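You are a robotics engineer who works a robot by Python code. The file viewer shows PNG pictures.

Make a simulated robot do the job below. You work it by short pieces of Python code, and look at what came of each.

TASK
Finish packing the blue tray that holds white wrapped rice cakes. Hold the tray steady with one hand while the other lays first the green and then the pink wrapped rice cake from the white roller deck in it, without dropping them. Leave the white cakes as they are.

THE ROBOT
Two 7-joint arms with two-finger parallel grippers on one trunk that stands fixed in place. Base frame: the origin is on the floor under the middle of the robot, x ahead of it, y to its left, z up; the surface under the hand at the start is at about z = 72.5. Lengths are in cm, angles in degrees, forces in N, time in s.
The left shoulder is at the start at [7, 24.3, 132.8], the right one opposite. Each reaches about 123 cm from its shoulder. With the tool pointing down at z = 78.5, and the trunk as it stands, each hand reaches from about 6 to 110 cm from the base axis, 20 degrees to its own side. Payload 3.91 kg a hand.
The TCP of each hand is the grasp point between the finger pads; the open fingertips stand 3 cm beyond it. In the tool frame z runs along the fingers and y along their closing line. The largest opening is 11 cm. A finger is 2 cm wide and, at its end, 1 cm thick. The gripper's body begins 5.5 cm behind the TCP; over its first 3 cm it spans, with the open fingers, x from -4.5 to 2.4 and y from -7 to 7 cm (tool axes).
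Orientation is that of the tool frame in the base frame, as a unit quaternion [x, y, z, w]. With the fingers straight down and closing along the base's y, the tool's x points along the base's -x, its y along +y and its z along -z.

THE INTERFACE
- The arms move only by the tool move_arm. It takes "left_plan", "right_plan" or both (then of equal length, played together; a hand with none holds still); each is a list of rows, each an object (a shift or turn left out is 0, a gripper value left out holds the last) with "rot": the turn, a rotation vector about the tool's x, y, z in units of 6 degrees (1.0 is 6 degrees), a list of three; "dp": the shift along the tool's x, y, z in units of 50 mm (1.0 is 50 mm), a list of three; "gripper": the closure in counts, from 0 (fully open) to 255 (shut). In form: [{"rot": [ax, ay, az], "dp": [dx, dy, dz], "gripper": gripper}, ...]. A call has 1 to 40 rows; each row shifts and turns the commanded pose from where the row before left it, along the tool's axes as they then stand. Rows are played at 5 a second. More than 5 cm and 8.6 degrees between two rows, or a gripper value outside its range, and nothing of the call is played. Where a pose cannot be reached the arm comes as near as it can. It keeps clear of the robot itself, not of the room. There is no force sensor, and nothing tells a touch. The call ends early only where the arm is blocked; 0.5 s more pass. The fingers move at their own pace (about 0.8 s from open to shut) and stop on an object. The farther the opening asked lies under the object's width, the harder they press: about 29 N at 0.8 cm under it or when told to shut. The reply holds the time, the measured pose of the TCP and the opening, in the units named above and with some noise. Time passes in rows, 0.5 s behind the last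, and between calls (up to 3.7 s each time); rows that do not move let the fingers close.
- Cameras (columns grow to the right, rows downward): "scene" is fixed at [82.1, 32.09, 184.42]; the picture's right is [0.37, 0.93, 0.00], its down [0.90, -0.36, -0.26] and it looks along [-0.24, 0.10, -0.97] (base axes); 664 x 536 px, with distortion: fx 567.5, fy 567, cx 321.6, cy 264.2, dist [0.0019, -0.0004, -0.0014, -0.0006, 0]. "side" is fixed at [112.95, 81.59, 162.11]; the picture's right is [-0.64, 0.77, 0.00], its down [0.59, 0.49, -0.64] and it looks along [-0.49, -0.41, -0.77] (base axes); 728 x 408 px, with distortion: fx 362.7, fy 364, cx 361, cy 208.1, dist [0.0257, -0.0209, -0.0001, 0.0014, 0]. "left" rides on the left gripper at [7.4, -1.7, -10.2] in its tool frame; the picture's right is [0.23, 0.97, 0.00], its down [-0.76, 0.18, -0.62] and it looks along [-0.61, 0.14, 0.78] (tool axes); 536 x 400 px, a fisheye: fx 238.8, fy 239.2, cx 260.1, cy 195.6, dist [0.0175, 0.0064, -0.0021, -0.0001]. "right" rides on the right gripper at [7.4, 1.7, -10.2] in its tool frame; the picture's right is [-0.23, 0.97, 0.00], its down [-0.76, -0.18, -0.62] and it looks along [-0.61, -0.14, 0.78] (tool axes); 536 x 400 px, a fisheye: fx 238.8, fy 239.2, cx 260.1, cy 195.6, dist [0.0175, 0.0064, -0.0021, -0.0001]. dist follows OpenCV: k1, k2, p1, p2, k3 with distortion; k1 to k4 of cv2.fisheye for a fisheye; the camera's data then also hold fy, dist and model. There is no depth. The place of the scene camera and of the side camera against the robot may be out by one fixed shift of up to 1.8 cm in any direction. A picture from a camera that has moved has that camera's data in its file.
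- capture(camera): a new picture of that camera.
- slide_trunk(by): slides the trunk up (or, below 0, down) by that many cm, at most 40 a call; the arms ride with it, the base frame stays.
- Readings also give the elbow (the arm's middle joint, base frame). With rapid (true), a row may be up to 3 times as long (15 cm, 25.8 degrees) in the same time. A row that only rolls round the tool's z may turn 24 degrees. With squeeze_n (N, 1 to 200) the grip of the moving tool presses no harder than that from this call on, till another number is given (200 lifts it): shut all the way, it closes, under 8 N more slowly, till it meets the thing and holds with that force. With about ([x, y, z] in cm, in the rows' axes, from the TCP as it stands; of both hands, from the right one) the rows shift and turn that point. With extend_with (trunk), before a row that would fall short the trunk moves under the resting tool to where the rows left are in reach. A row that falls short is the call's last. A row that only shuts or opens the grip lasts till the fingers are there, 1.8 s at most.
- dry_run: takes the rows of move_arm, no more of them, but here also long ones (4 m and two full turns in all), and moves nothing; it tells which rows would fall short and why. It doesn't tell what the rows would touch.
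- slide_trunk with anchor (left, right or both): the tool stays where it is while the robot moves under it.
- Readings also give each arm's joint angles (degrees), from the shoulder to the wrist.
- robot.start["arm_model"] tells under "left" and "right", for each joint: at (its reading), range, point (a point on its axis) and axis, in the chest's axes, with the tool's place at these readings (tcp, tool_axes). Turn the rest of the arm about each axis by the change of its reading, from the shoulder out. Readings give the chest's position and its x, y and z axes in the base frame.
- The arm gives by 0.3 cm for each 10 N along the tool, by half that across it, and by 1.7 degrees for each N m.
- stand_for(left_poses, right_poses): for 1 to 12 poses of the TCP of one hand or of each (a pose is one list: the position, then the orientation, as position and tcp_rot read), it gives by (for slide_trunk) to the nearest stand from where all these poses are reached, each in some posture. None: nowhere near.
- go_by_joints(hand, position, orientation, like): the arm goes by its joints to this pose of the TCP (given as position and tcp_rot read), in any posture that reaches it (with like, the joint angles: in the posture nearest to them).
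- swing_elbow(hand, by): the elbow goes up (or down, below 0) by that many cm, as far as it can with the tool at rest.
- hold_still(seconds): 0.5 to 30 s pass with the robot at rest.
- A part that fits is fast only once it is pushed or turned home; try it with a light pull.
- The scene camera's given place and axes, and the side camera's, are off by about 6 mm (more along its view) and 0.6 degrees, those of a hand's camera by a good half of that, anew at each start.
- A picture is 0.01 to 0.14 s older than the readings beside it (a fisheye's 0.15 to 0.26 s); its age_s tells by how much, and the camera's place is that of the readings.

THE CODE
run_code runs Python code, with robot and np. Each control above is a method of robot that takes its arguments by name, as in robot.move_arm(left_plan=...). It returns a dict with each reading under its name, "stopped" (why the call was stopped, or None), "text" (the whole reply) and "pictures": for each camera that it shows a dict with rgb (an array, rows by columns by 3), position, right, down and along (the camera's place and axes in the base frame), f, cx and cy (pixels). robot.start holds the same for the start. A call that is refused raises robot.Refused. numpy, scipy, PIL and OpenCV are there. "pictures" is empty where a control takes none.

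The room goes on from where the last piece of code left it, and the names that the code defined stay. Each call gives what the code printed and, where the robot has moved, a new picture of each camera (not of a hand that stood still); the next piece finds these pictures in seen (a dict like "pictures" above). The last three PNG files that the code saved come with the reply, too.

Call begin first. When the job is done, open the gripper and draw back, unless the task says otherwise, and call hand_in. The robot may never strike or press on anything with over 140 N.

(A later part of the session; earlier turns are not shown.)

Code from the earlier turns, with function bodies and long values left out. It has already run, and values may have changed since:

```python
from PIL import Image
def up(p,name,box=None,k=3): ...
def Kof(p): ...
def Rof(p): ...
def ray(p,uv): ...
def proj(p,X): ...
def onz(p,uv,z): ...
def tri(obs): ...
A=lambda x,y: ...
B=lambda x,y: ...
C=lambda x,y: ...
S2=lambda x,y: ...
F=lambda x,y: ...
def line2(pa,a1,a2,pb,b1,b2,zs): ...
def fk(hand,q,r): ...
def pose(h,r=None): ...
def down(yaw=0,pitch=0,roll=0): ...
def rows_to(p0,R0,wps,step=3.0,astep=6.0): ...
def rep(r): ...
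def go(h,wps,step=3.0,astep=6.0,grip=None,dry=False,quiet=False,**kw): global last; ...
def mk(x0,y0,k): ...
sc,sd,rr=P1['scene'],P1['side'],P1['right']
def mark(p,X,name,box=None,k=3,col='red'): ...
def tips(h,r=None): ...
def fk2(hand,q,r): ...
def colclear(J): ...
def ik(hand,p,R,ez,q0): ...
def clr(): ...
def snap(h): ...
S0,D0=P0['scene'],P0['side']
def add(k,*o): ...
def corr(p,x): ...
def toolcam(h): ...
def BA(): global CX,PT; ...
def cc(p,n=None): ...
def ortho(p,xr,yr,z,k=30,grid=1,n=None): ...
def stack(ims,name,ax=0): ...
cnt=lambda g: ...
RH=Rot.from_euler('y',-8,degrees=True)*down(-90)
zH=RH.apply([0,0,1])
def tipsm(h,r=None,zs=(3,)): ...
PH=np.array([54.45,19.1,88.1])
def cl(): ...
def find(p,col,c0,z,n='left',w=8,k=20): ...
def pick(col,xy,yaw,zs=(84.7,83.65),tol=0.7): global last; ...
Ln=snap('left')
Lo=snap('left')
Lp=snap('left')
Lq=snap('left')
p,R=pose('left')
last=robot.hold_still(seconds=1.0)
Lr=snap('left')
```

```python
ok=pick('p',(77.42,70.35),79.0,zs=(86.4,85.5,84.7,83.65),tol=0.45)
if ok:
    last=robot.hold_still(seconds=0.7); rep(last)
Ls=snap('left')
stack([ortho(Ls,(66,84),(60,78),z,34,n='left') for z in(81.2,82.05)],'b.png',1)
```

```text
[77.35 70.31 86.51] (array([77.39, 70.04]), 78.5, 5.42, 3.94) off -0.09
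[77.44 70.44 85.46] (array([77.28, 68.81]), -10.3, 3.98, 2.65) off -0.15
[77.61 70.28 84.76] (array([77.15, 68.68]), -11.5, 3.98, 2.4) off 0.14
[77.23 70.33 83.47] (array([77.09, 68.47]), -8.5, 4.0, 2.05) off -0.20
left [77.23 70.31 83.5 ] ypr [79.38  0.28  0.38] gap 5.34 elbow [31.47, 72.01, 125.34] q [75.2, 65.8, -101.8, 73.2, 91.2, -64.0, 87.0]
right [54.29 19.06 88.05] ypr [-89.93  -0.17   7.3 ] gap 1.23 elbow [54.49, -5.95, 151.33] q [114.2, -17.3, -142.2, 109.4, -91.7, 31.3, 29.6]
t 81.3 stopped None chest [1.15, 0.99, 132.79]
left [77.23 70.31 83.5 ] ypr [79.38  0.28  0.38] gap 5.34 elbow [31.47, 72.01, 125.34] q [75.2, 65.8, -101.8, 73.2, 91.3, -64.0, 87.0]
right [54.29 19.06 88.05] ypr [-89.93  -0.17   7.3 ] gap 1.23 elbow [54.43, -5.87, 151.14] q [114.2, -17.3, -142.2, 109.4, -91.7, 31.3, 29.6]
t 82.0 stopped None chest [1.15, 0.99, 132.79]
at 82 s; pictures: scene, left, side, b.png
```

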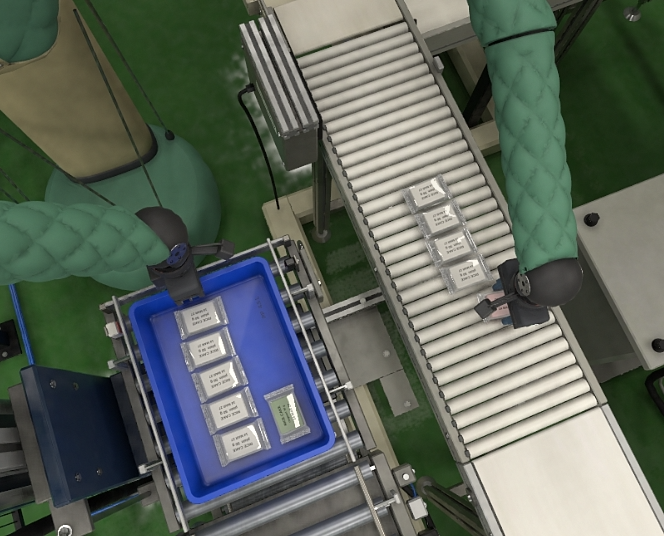

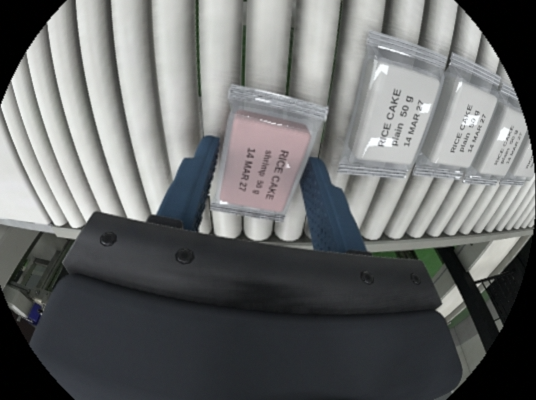

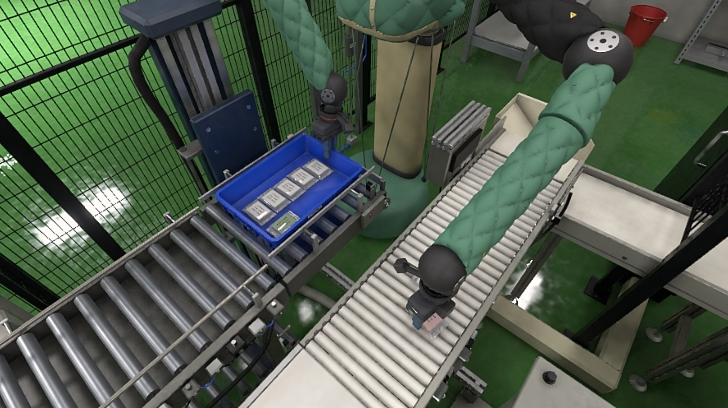

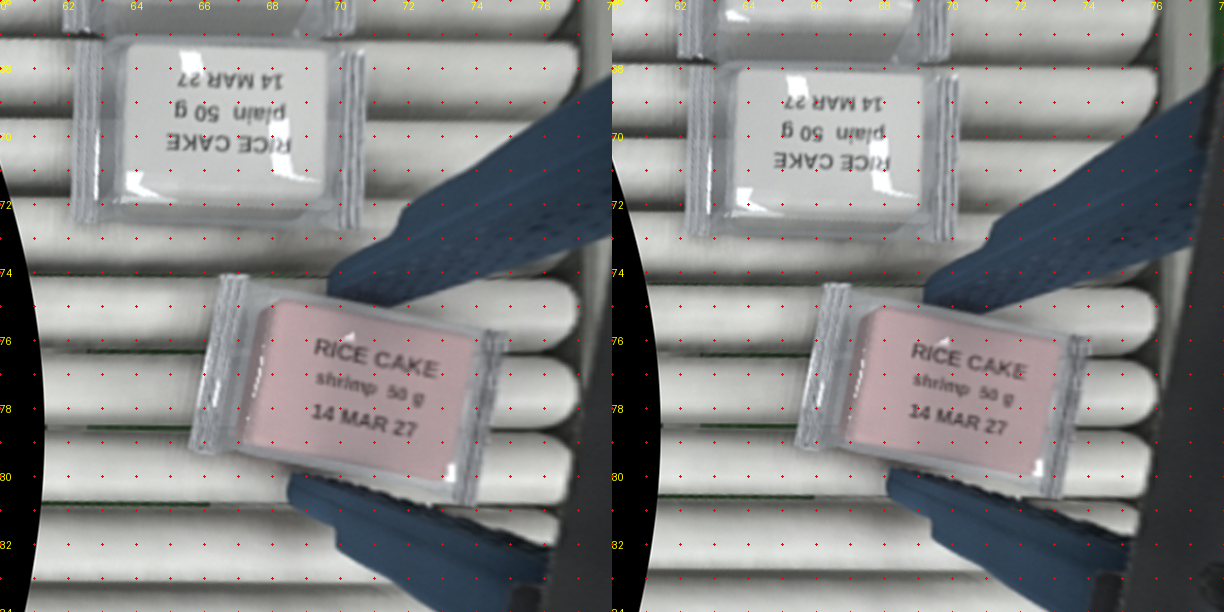

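```python
p,R=pose('left'); go('left',[(p+[0,0,3],R)],step=0.7,quiet=True)
Lt=snap('left')
d=np.abs(Lt['rgb'][110:200,235:295].astype(float)-Ls['rgb'][110:200,235:295]).mean(); print('diff',d,'gap',last['left_finger_gap'])
if last['left_finger_gap']>5 and d<14:
    go('left',[((77.2,69.5,97),R),((76,60,97),down(30)),((74,45,97),down()),((71.3,26.45,97),down())],step=1.6,astep=4); clr()
    last=robot.hold_still(seconds=0.5)
Lu=snap('left')
stack([Image.fromarray(q['rgb']).crop((150,40,390,250)).resize((480,420),Image.LANCZOS) for q in(Ls,Lt,Lu)],'a.png',1)
```

```text
diff 6.440555555555555 gap 5.34
left [71.09 26.44 97.22] ypr [0.   0.11 0.  ] gap 5.34 elbow [41.82, 65.26, 129.22] q [85.2, 53.5, -101.7, 111.2, 81.0, -76.6, 59.1]
right [54.3  19.05 88.04] ypr [-89.85  -0.17   7.29] gap 1.24 elbow [54.37, -5.84, 151.06] q [114.2, -17.4, -142.1, 109.2, -91.5, 31.4, 29.6]
t 92.8 stopped None chest [1.34, 0.51, 132.72]
column clearance 11.3
at 93 s; pictures: scene, left, side, a.png
```

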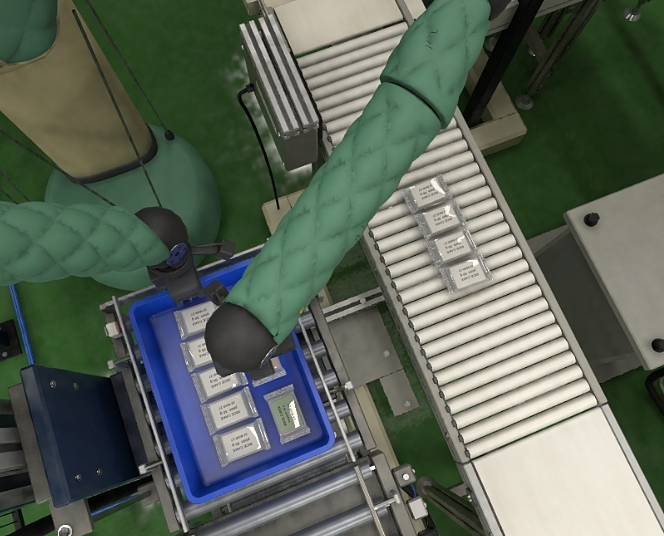

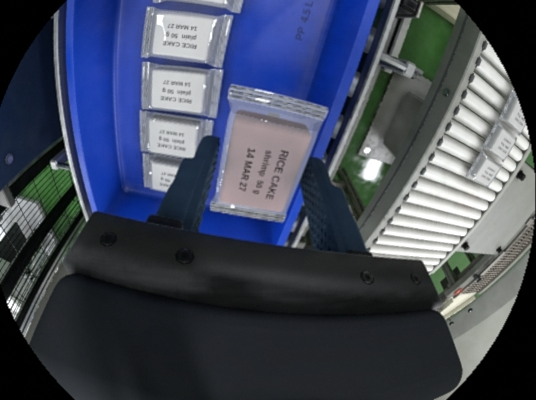

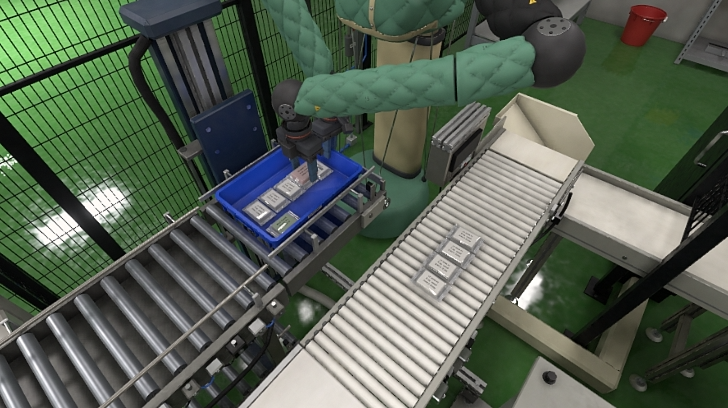

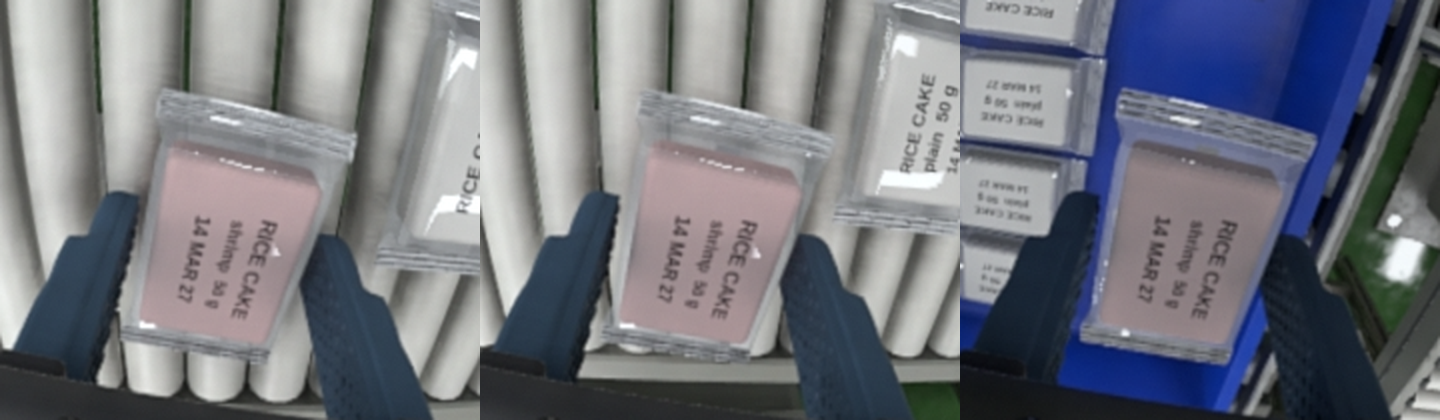

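```python
go('left',[((71.3,26.55,91),down())],step=1.2,quiet=True); print(pose('left')[0],pose('right')[0])
go('left',[((71.3,26.55,87.2),down())],step=0.9); clr()
last=robot.hold_still(seconds=0.5)
Lv=snap('left')
stack([ortho(Lv,(62,82),(15,36),z,30,n='left') for z in(82.5,84.9)],'b.png',1)
up(robot.capture(camera='side')['pictures']['side'],'a.png',(220,80,400,260),5)
```

```text
[71.34 26.66 91.02] [54.3  19.05 88.04]
left [71.25 26.46 87.12] ypr [-0.11  0.34  0.23] gap 5.34 elbow [42.98, 64.11, 124.87] q [78.9, 50.9, -104.2, 106.3, 75.6, -70.6, 58.9]
right [54.3  19.05 88.04] ypr [-89.85  -0.17   7.29] gap 1.23 elbow [54.37, -5.84, 151.06] q [114.3, -17.3, -142.0, 109.3, -91.4, 31.5, 29.5]
t 96.5 stopped None chest [1.27, 0.62, 132.61]
column clearance 11.4
at 97 s; pictures: scene, left, side, b.png, a.png
```

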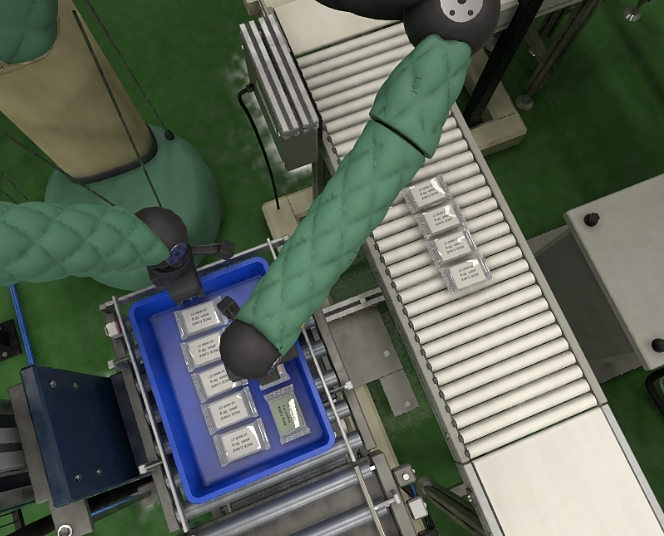

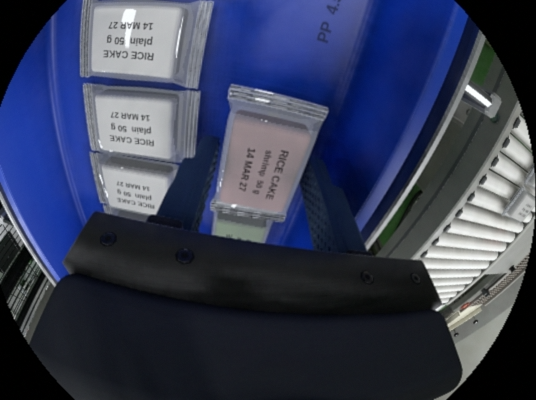

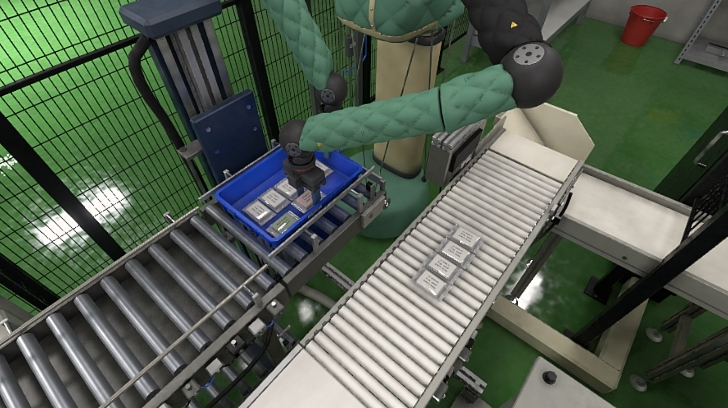

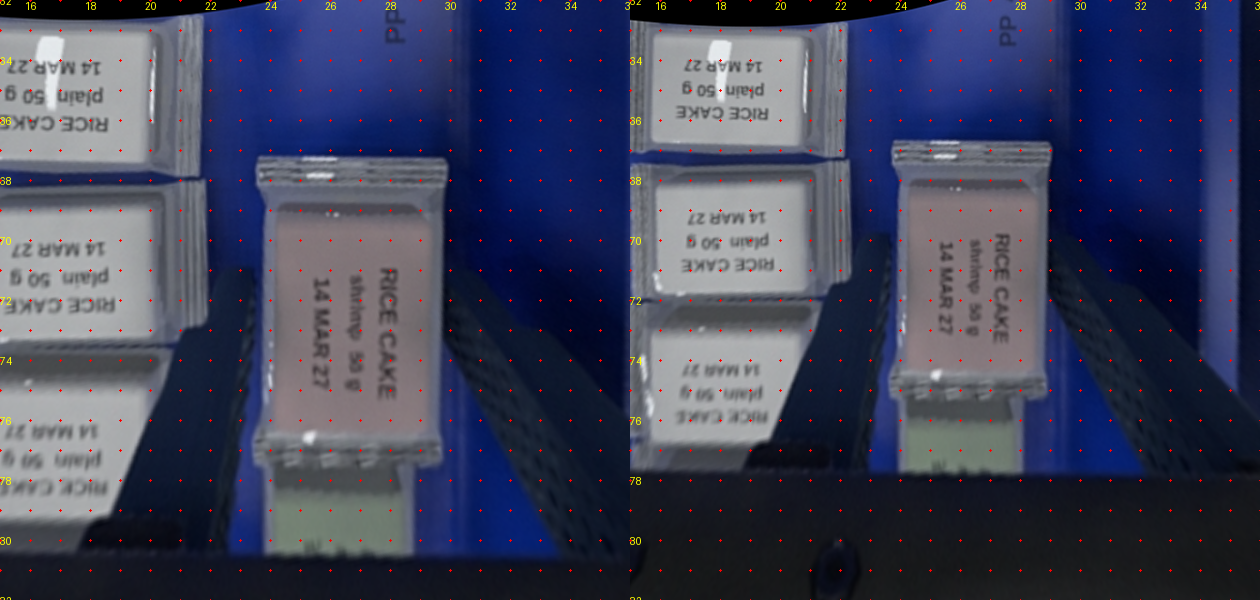

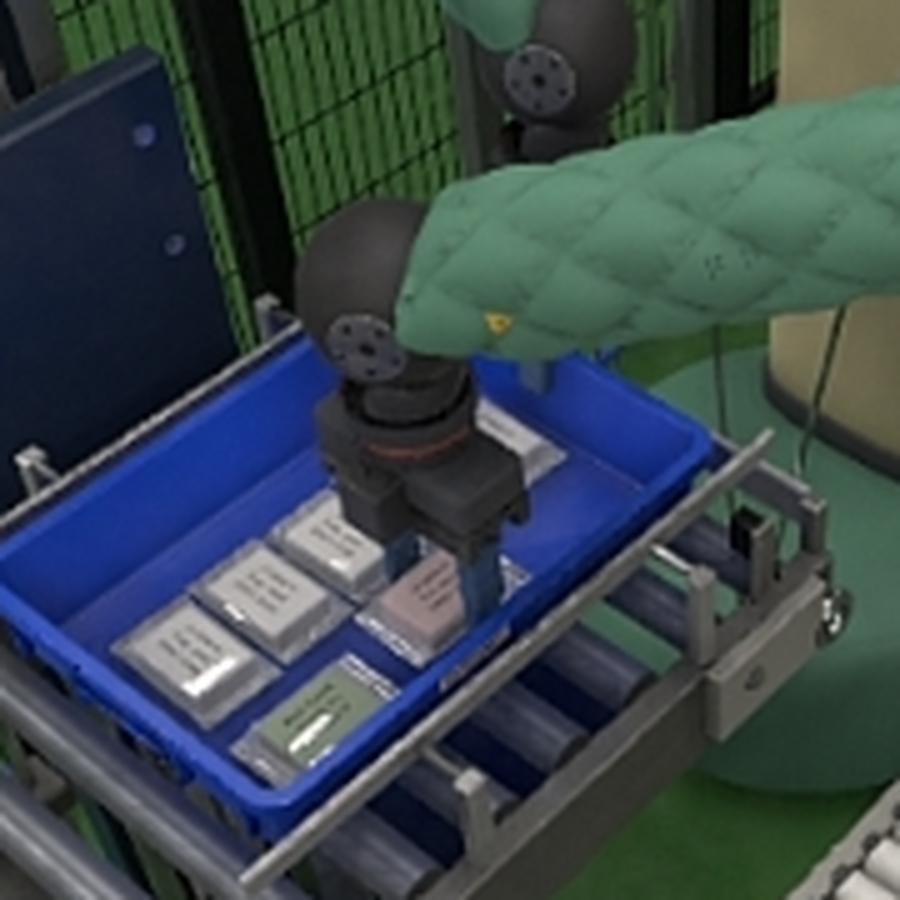

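```python
go('left',[((71.4,26.55,85.6),down(0.4))],step=0.55,quiet=True); print(pose('left')[0])
go('left',[((71.4,26.55,84.65),down(0.4))],step=0.25)
last=robot.hold_still(seconds=0.5)
Lw=snap('left')
stack([ortho(Lw,(62,82),(15,36),z,30,n='left') for z in(82.5,83.35)],'b.png',1)
```

```text
[71.44 26.6  85.68]
left [71.38 26.56 84.92] ypr [0.46 0.11 0.23] gap 5.34 elbow [43.5, 63.57, 123.89] q [77.5, 50.1, -105.0, 104.6, 74.6, -68.9, 59.0]
right [54.29 19.05 88.04] ypr [-89.85  -0.17   7.29] gap 1.24 elbow [54.74, -5.64, 151.1] q [114.1, -17.5, -142.2, 109.1, -91.5, 31.4, 29.6]
t 99.4 stopped None chest [1.03, 0.67, 132.83]
at 100 s; pictures: scene, left, side, b.png
```

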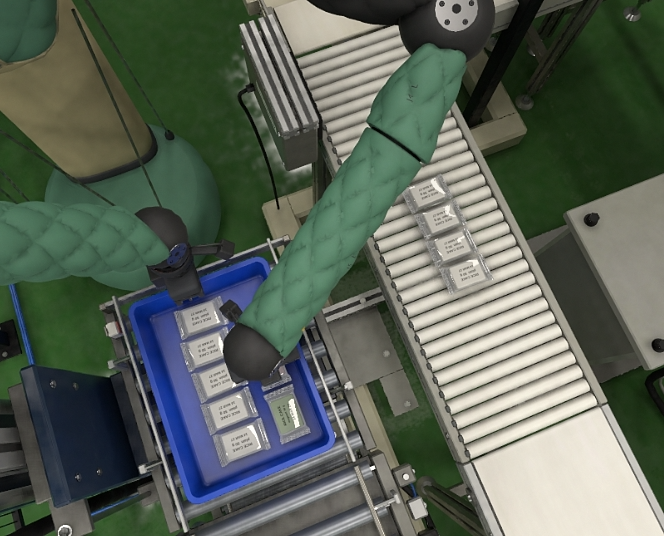

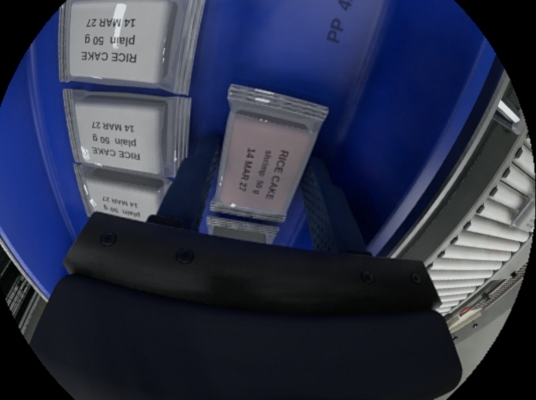

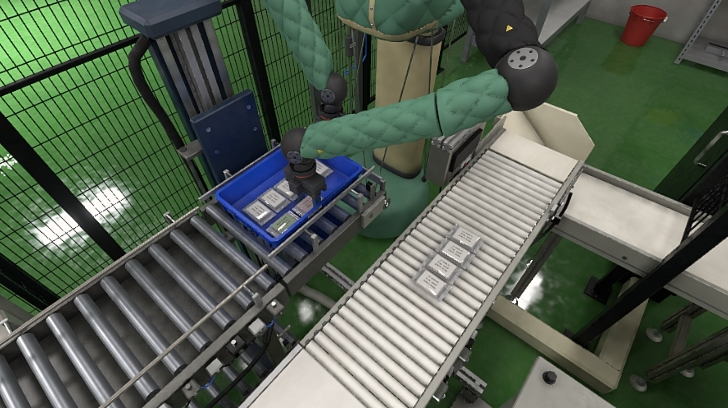

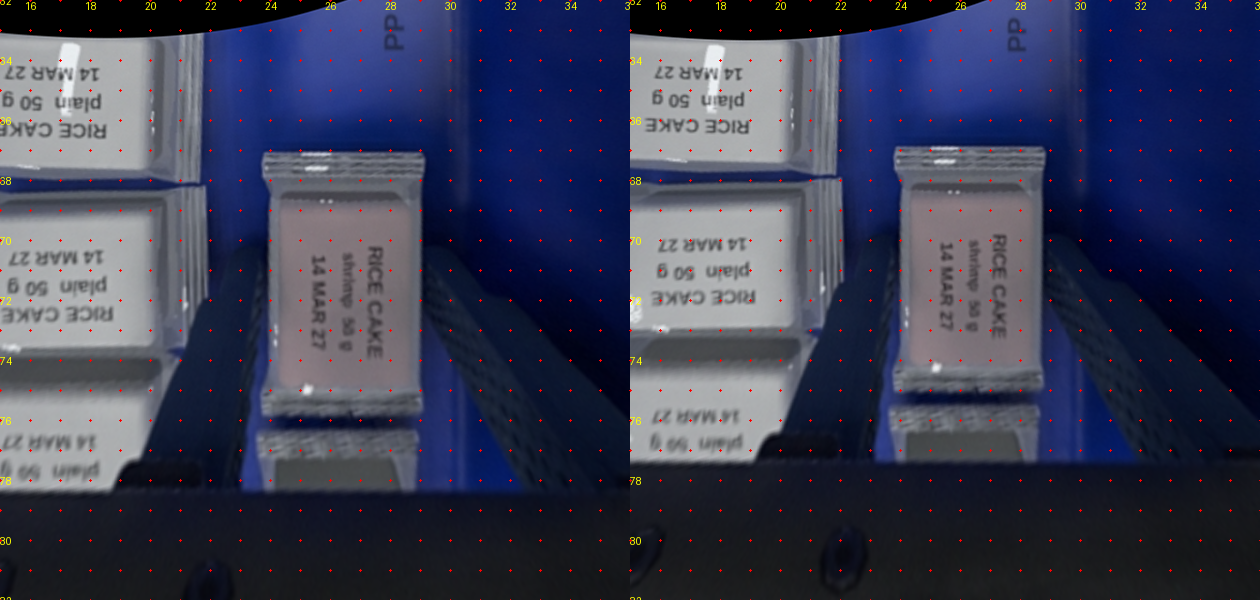

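```python
last=robot.move_arm(left_plan=[{'gripper':cnt(5.9)},{},{}]); rep(last)
p,R=pose('left'); go('left',[(p+[0,0,3.2],R)],step=0.6,quiet=True)
Lx=snap('left')
p,R=pose('left'); go('left',[((71.4,26.5,101),down()),((66,58,112),down())],step=2.5)
last=robot.move_arm(left_plan=[{'gripper':0}])
last=robot.hold_still(seconds=1.0)
Sx=robot.capture(camera='scene')['pictures']['scene']
ortho(Lx,(62,82),(15,36),82.5,30,n='left').save('a.png')
stack([ortho(p,(50,92),(4,37),82.5,20,n='scene') for p in(sc,Sx)],'b.png',1)
```

```text
left [71.35 26.64 84.48] ypr [0.46 0.23 0.12] gap 5.97 elbow [43.22, 63.43, 123.72] q [77.3, 50.1, -105.1, 104.5, 74.5, -68.7, 59.0]
right [54.3  19.05 88.04] ypr [-89.85  -0.17   7.29] gap 1.23 elbow [54.54, -5.88, 151.13] q [114.1, -17.5, -142.2, 109.2, -91.5, 31.4, 29.6]
t 100.9 stopped None chest [1.32, 0.6, 132.81]
left [ 66.    58.18 112.14] ypr [-0.11  0.23 -0.11] gap 5.97 elbow [19.07, 77.55, 133.56] q [89.1, 81.2, -90.8, 108.8, 88.9, -88.4, 27.6]
right [54.31 19.08 87.86] ypr [-89.84  -0.09   7.21] gap 1.24 elbow [54.97, -5.9, 150.84] q [113.1, -17.4, -142.7, 108.7, -92.5, 31.2, 30.0]
t 106.9 stopped None chest [1.12, 0.88, 133.47]
at 109 s; pictures: scene, left, side, a.png, b.png
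```

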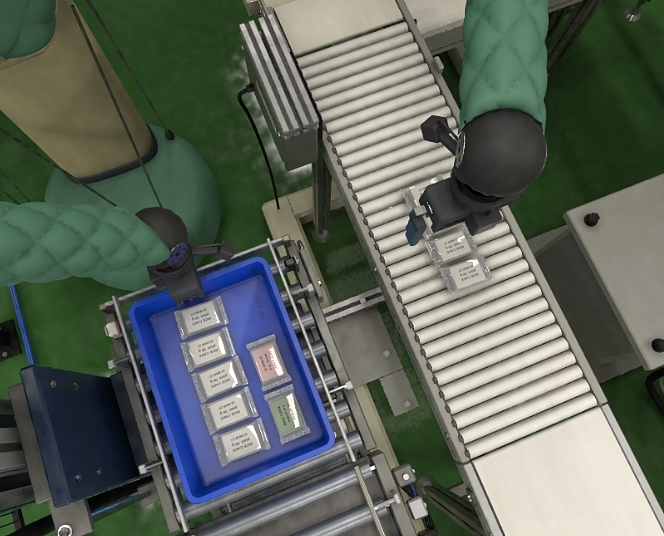

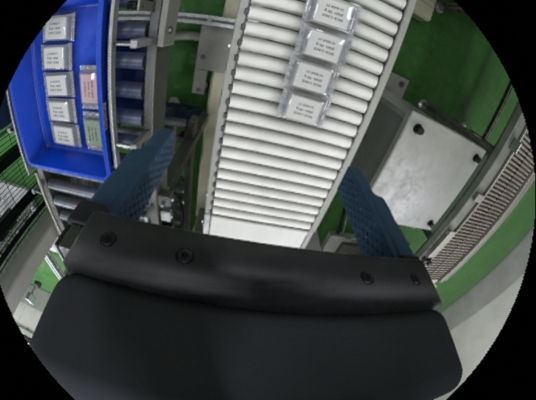

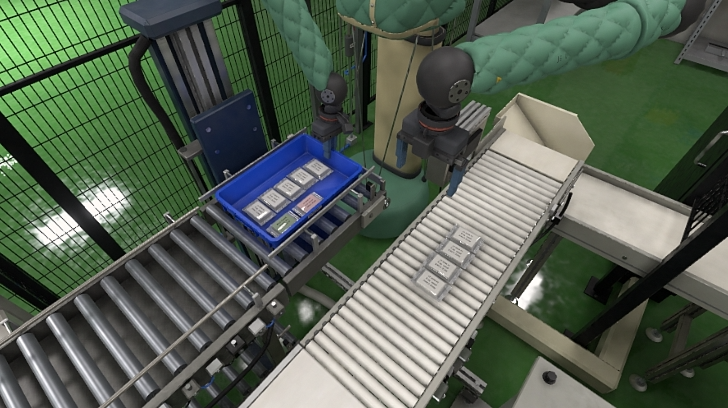

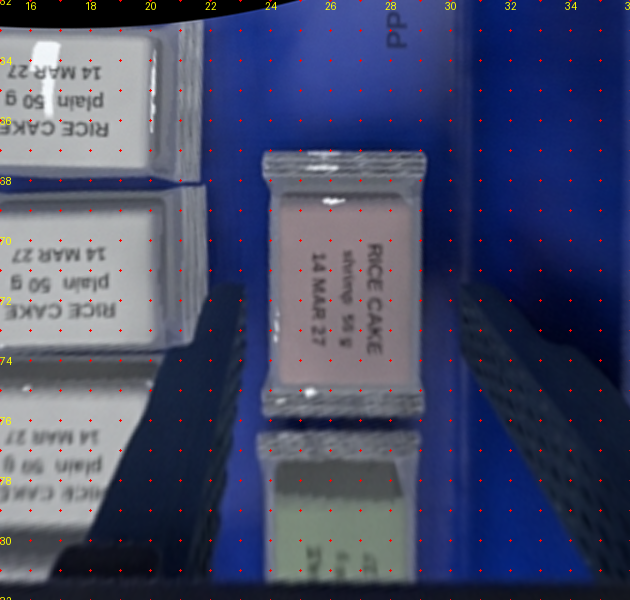

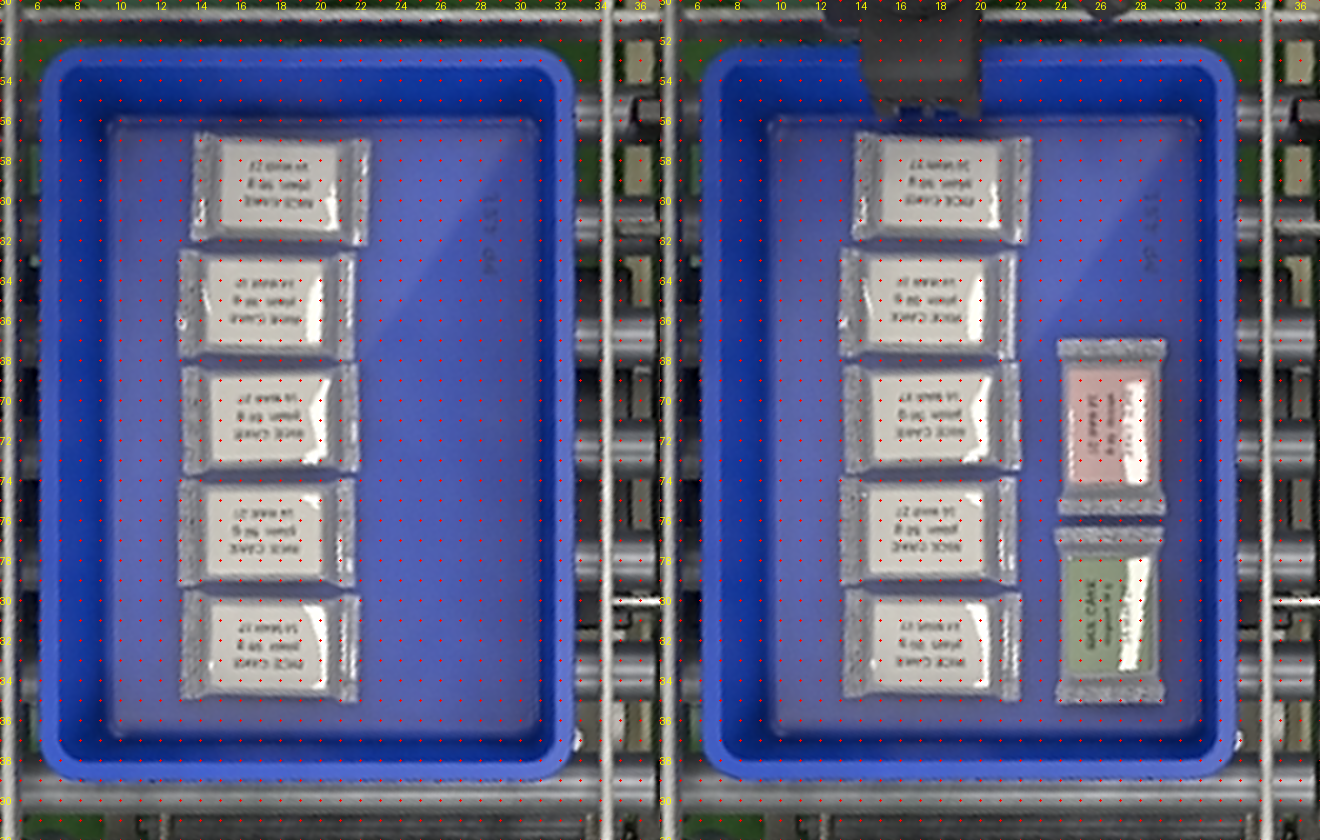

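```python
last=robot.move_arm(right_plan=[{'gripper':cnt(3.6)}]); rep(last); clr()
go('right',[(PH-4.5*zH,RH)],step=2.3); clr()
if cl()<12:
    last=robot.swing_elbow(hand='right',by=8); clr()
go('right',[((52,19,101),RH)],step=4); clr()
if cl()<12:
    last=robot.swing_elbow(hand='right',by=8); clr()
go('right',[((48,17,112),down(-90))],step=4,grip=0); clr()
go('left',[((50,58.5,118),down())],step=3)
last=robot.hold_still(seconds=2.0)
Sy=robot.capture(camera='scene')['pictures']['scene']
stack([ortho(p,(50,92),(4,37),82.5,20,n='scene') for p in(S0,Sy)],'a.png',1)
stack([ortho(p,(46,98),(52,80),81.5,18,n='scene') for p in(S0,Sy)],'b.png',1)
```

```text
left [ 65.86  58.01 112.08] ypr [-0.23 -0.23 -0.34] gap 10.98 elbow [19.06, 77.18, 133.35] q [89.0, 81.3, -90.8, 108.8, 89.0, -87.9, 27.5]
right [54.35 19.07 87.97] ypr [-89.85  -0.17   8.11] gap 3.55 elbow [54.58, -5.28, 151.31] q [113.5, -17.9, -142.9, 108.9, -94.0, 31.2, 31.8]
t 109.7 stopped None chest [1.1, 0.84, 133.48]
column clearance 11.8
left [ 65.85  57.99 112.09] ypr [-0.23 -0.23 -0.34] gap 10.98 elbow [18.69, 77.43, 132.63] q [90.1, 81.4, -90.9, 108.9, 89.5, -88.7, 27.4]
right [53.8  18.97 92.66] ypr [-90.25  -0.06   7.7 ] gap 3.55 elbow [57.17, -13.59, 149.69] q [111.6, -8.4, -133.1, 112.3, -94.4, 43.3, 27.7]
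t 110.8 stopped None chest [1.06, 0.74, 132.58]
column clearance 8.7
column clearance 15.6
left [ 65.94  58.07 111.98] ypr [-0.23 -0.23 -0.34] gap 10.98 elbow [18.82, 77.16, 132.96] q [89.9, 81.4, -91.1, 108.8, 89.3, -88.4, 27.3]
right [ 52.04  19.07 100.97] ypr [-89.82   0.23   8.36] gap 3.55 elbow [54.88, -15.13, 156.71] q [118.8, -6.3, -128.5, 117.2, -88.5, 44.9, 25.9]
t 112.9 stopped None chest [1.02, 0.62, 133.02]
column clearance 14.0
left [ 65.9   58.11 112.01] ypr [-0.11 -0.23 -0.34] gap 10.98 elbow [18.65, 77.2, 132.86] q [89.9, 81.3, -91.1, 108.6, 89.4, -88.4, 27.3]
right [ 48.02  16.95 112.01] ypr [-89.68   0.    -0.16] gap 10.96 elbow [53.16, -23.47, 161.16] q [123.2, 2.7, -118.9, 121.9, -70.9, 52.0, 13.8]
t 113.9 stopped None chest [0.84, 0.56, 132.82]
column clearance 18.3
left [ 49.93  58.32 118.04] ypr [-0.11  0.    0.46] gap 10.98 elbow [3.98, 78.26, 133.39] q [90.3, 97.2, -84.3, 126.0, 92.7, -94.9, 28.8]
right [ 48.    17.04 112.11] ypr [-89.84   0.    -0.16] gap 10.96 elbow [53.32, -23.56, 160.96] q [123.1, 2.8, -118.9, 121.7, -70.8, 52.2, 13.5]
t 115.6 stopped None chest [0.82, 0.67, 132.79]
at 118 s; pictures: scene, right, left, side, a.png, b.png
```

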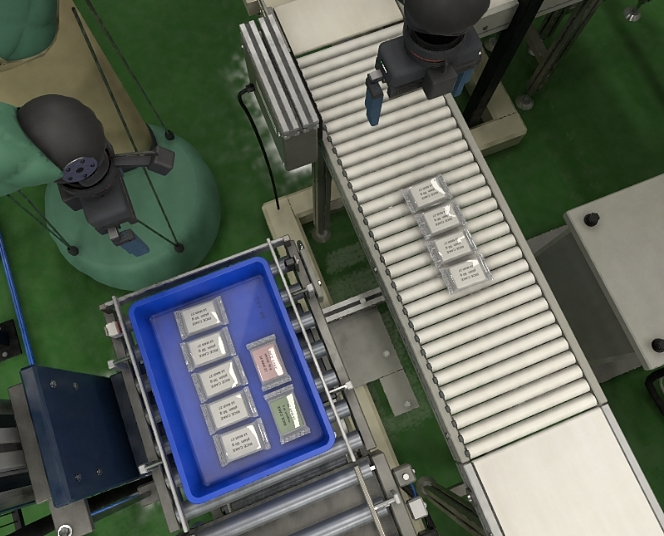

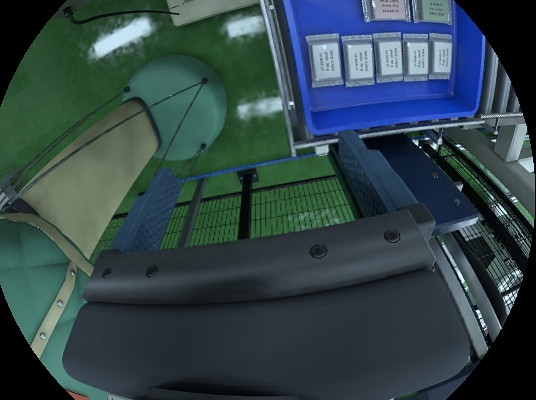

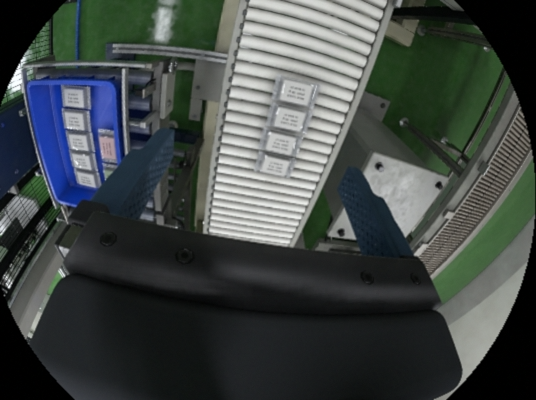

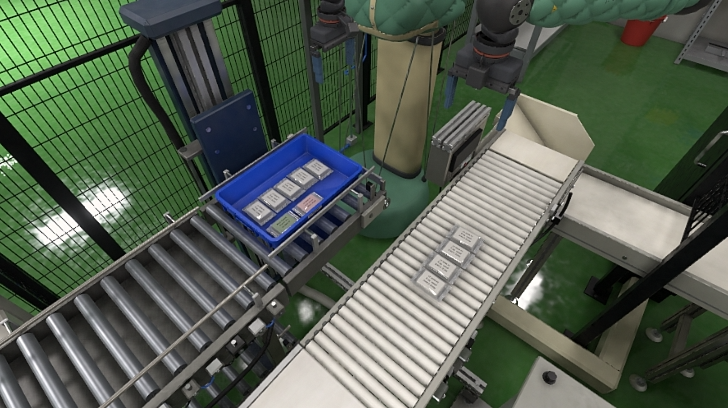

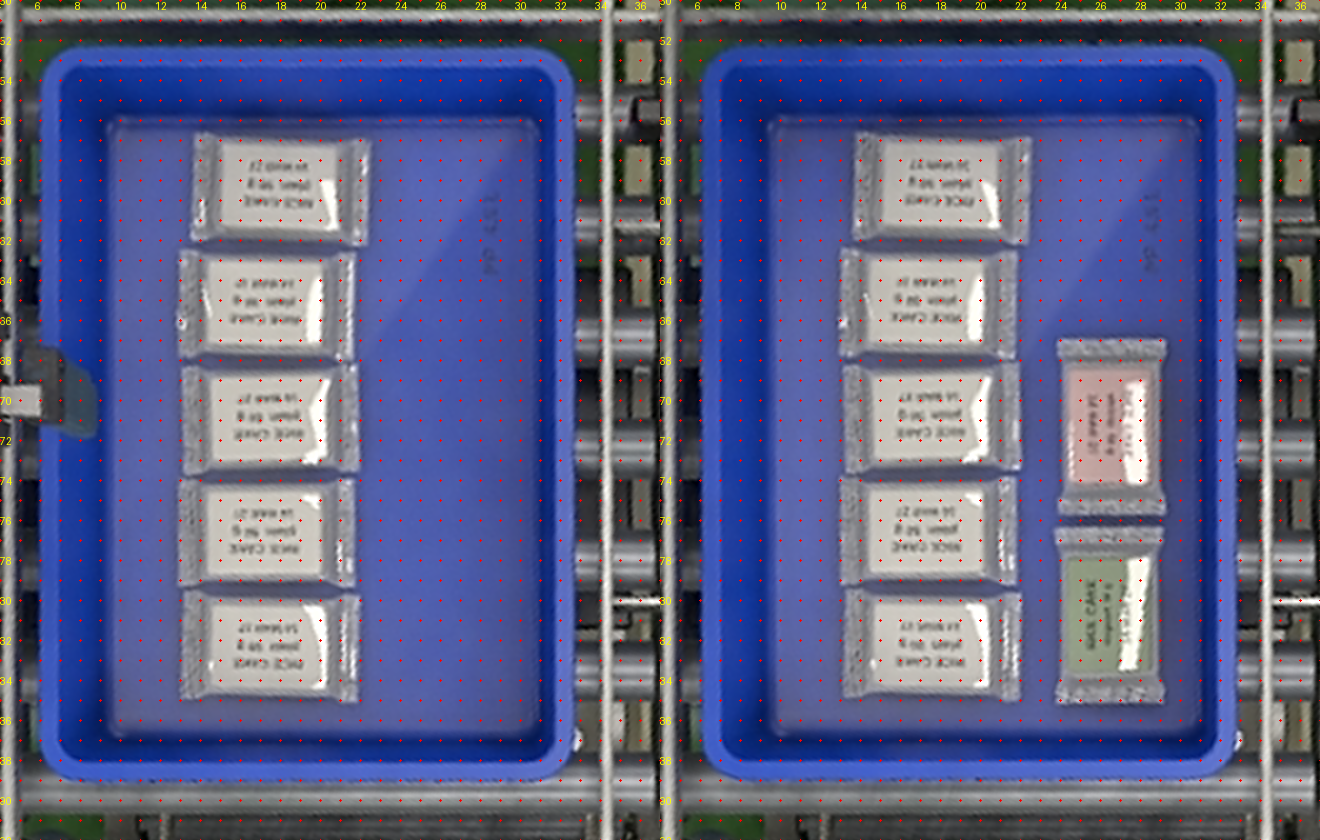

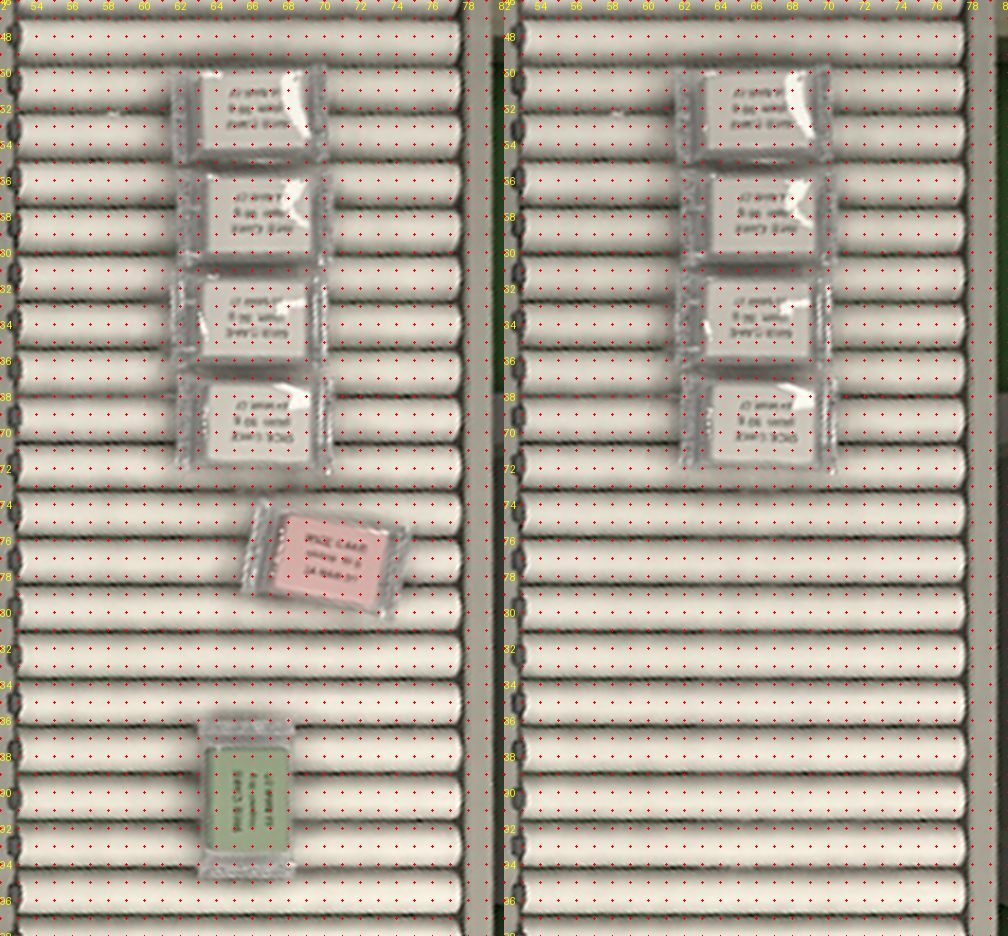

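Request:
hand_in()

```text
Handed in.
```

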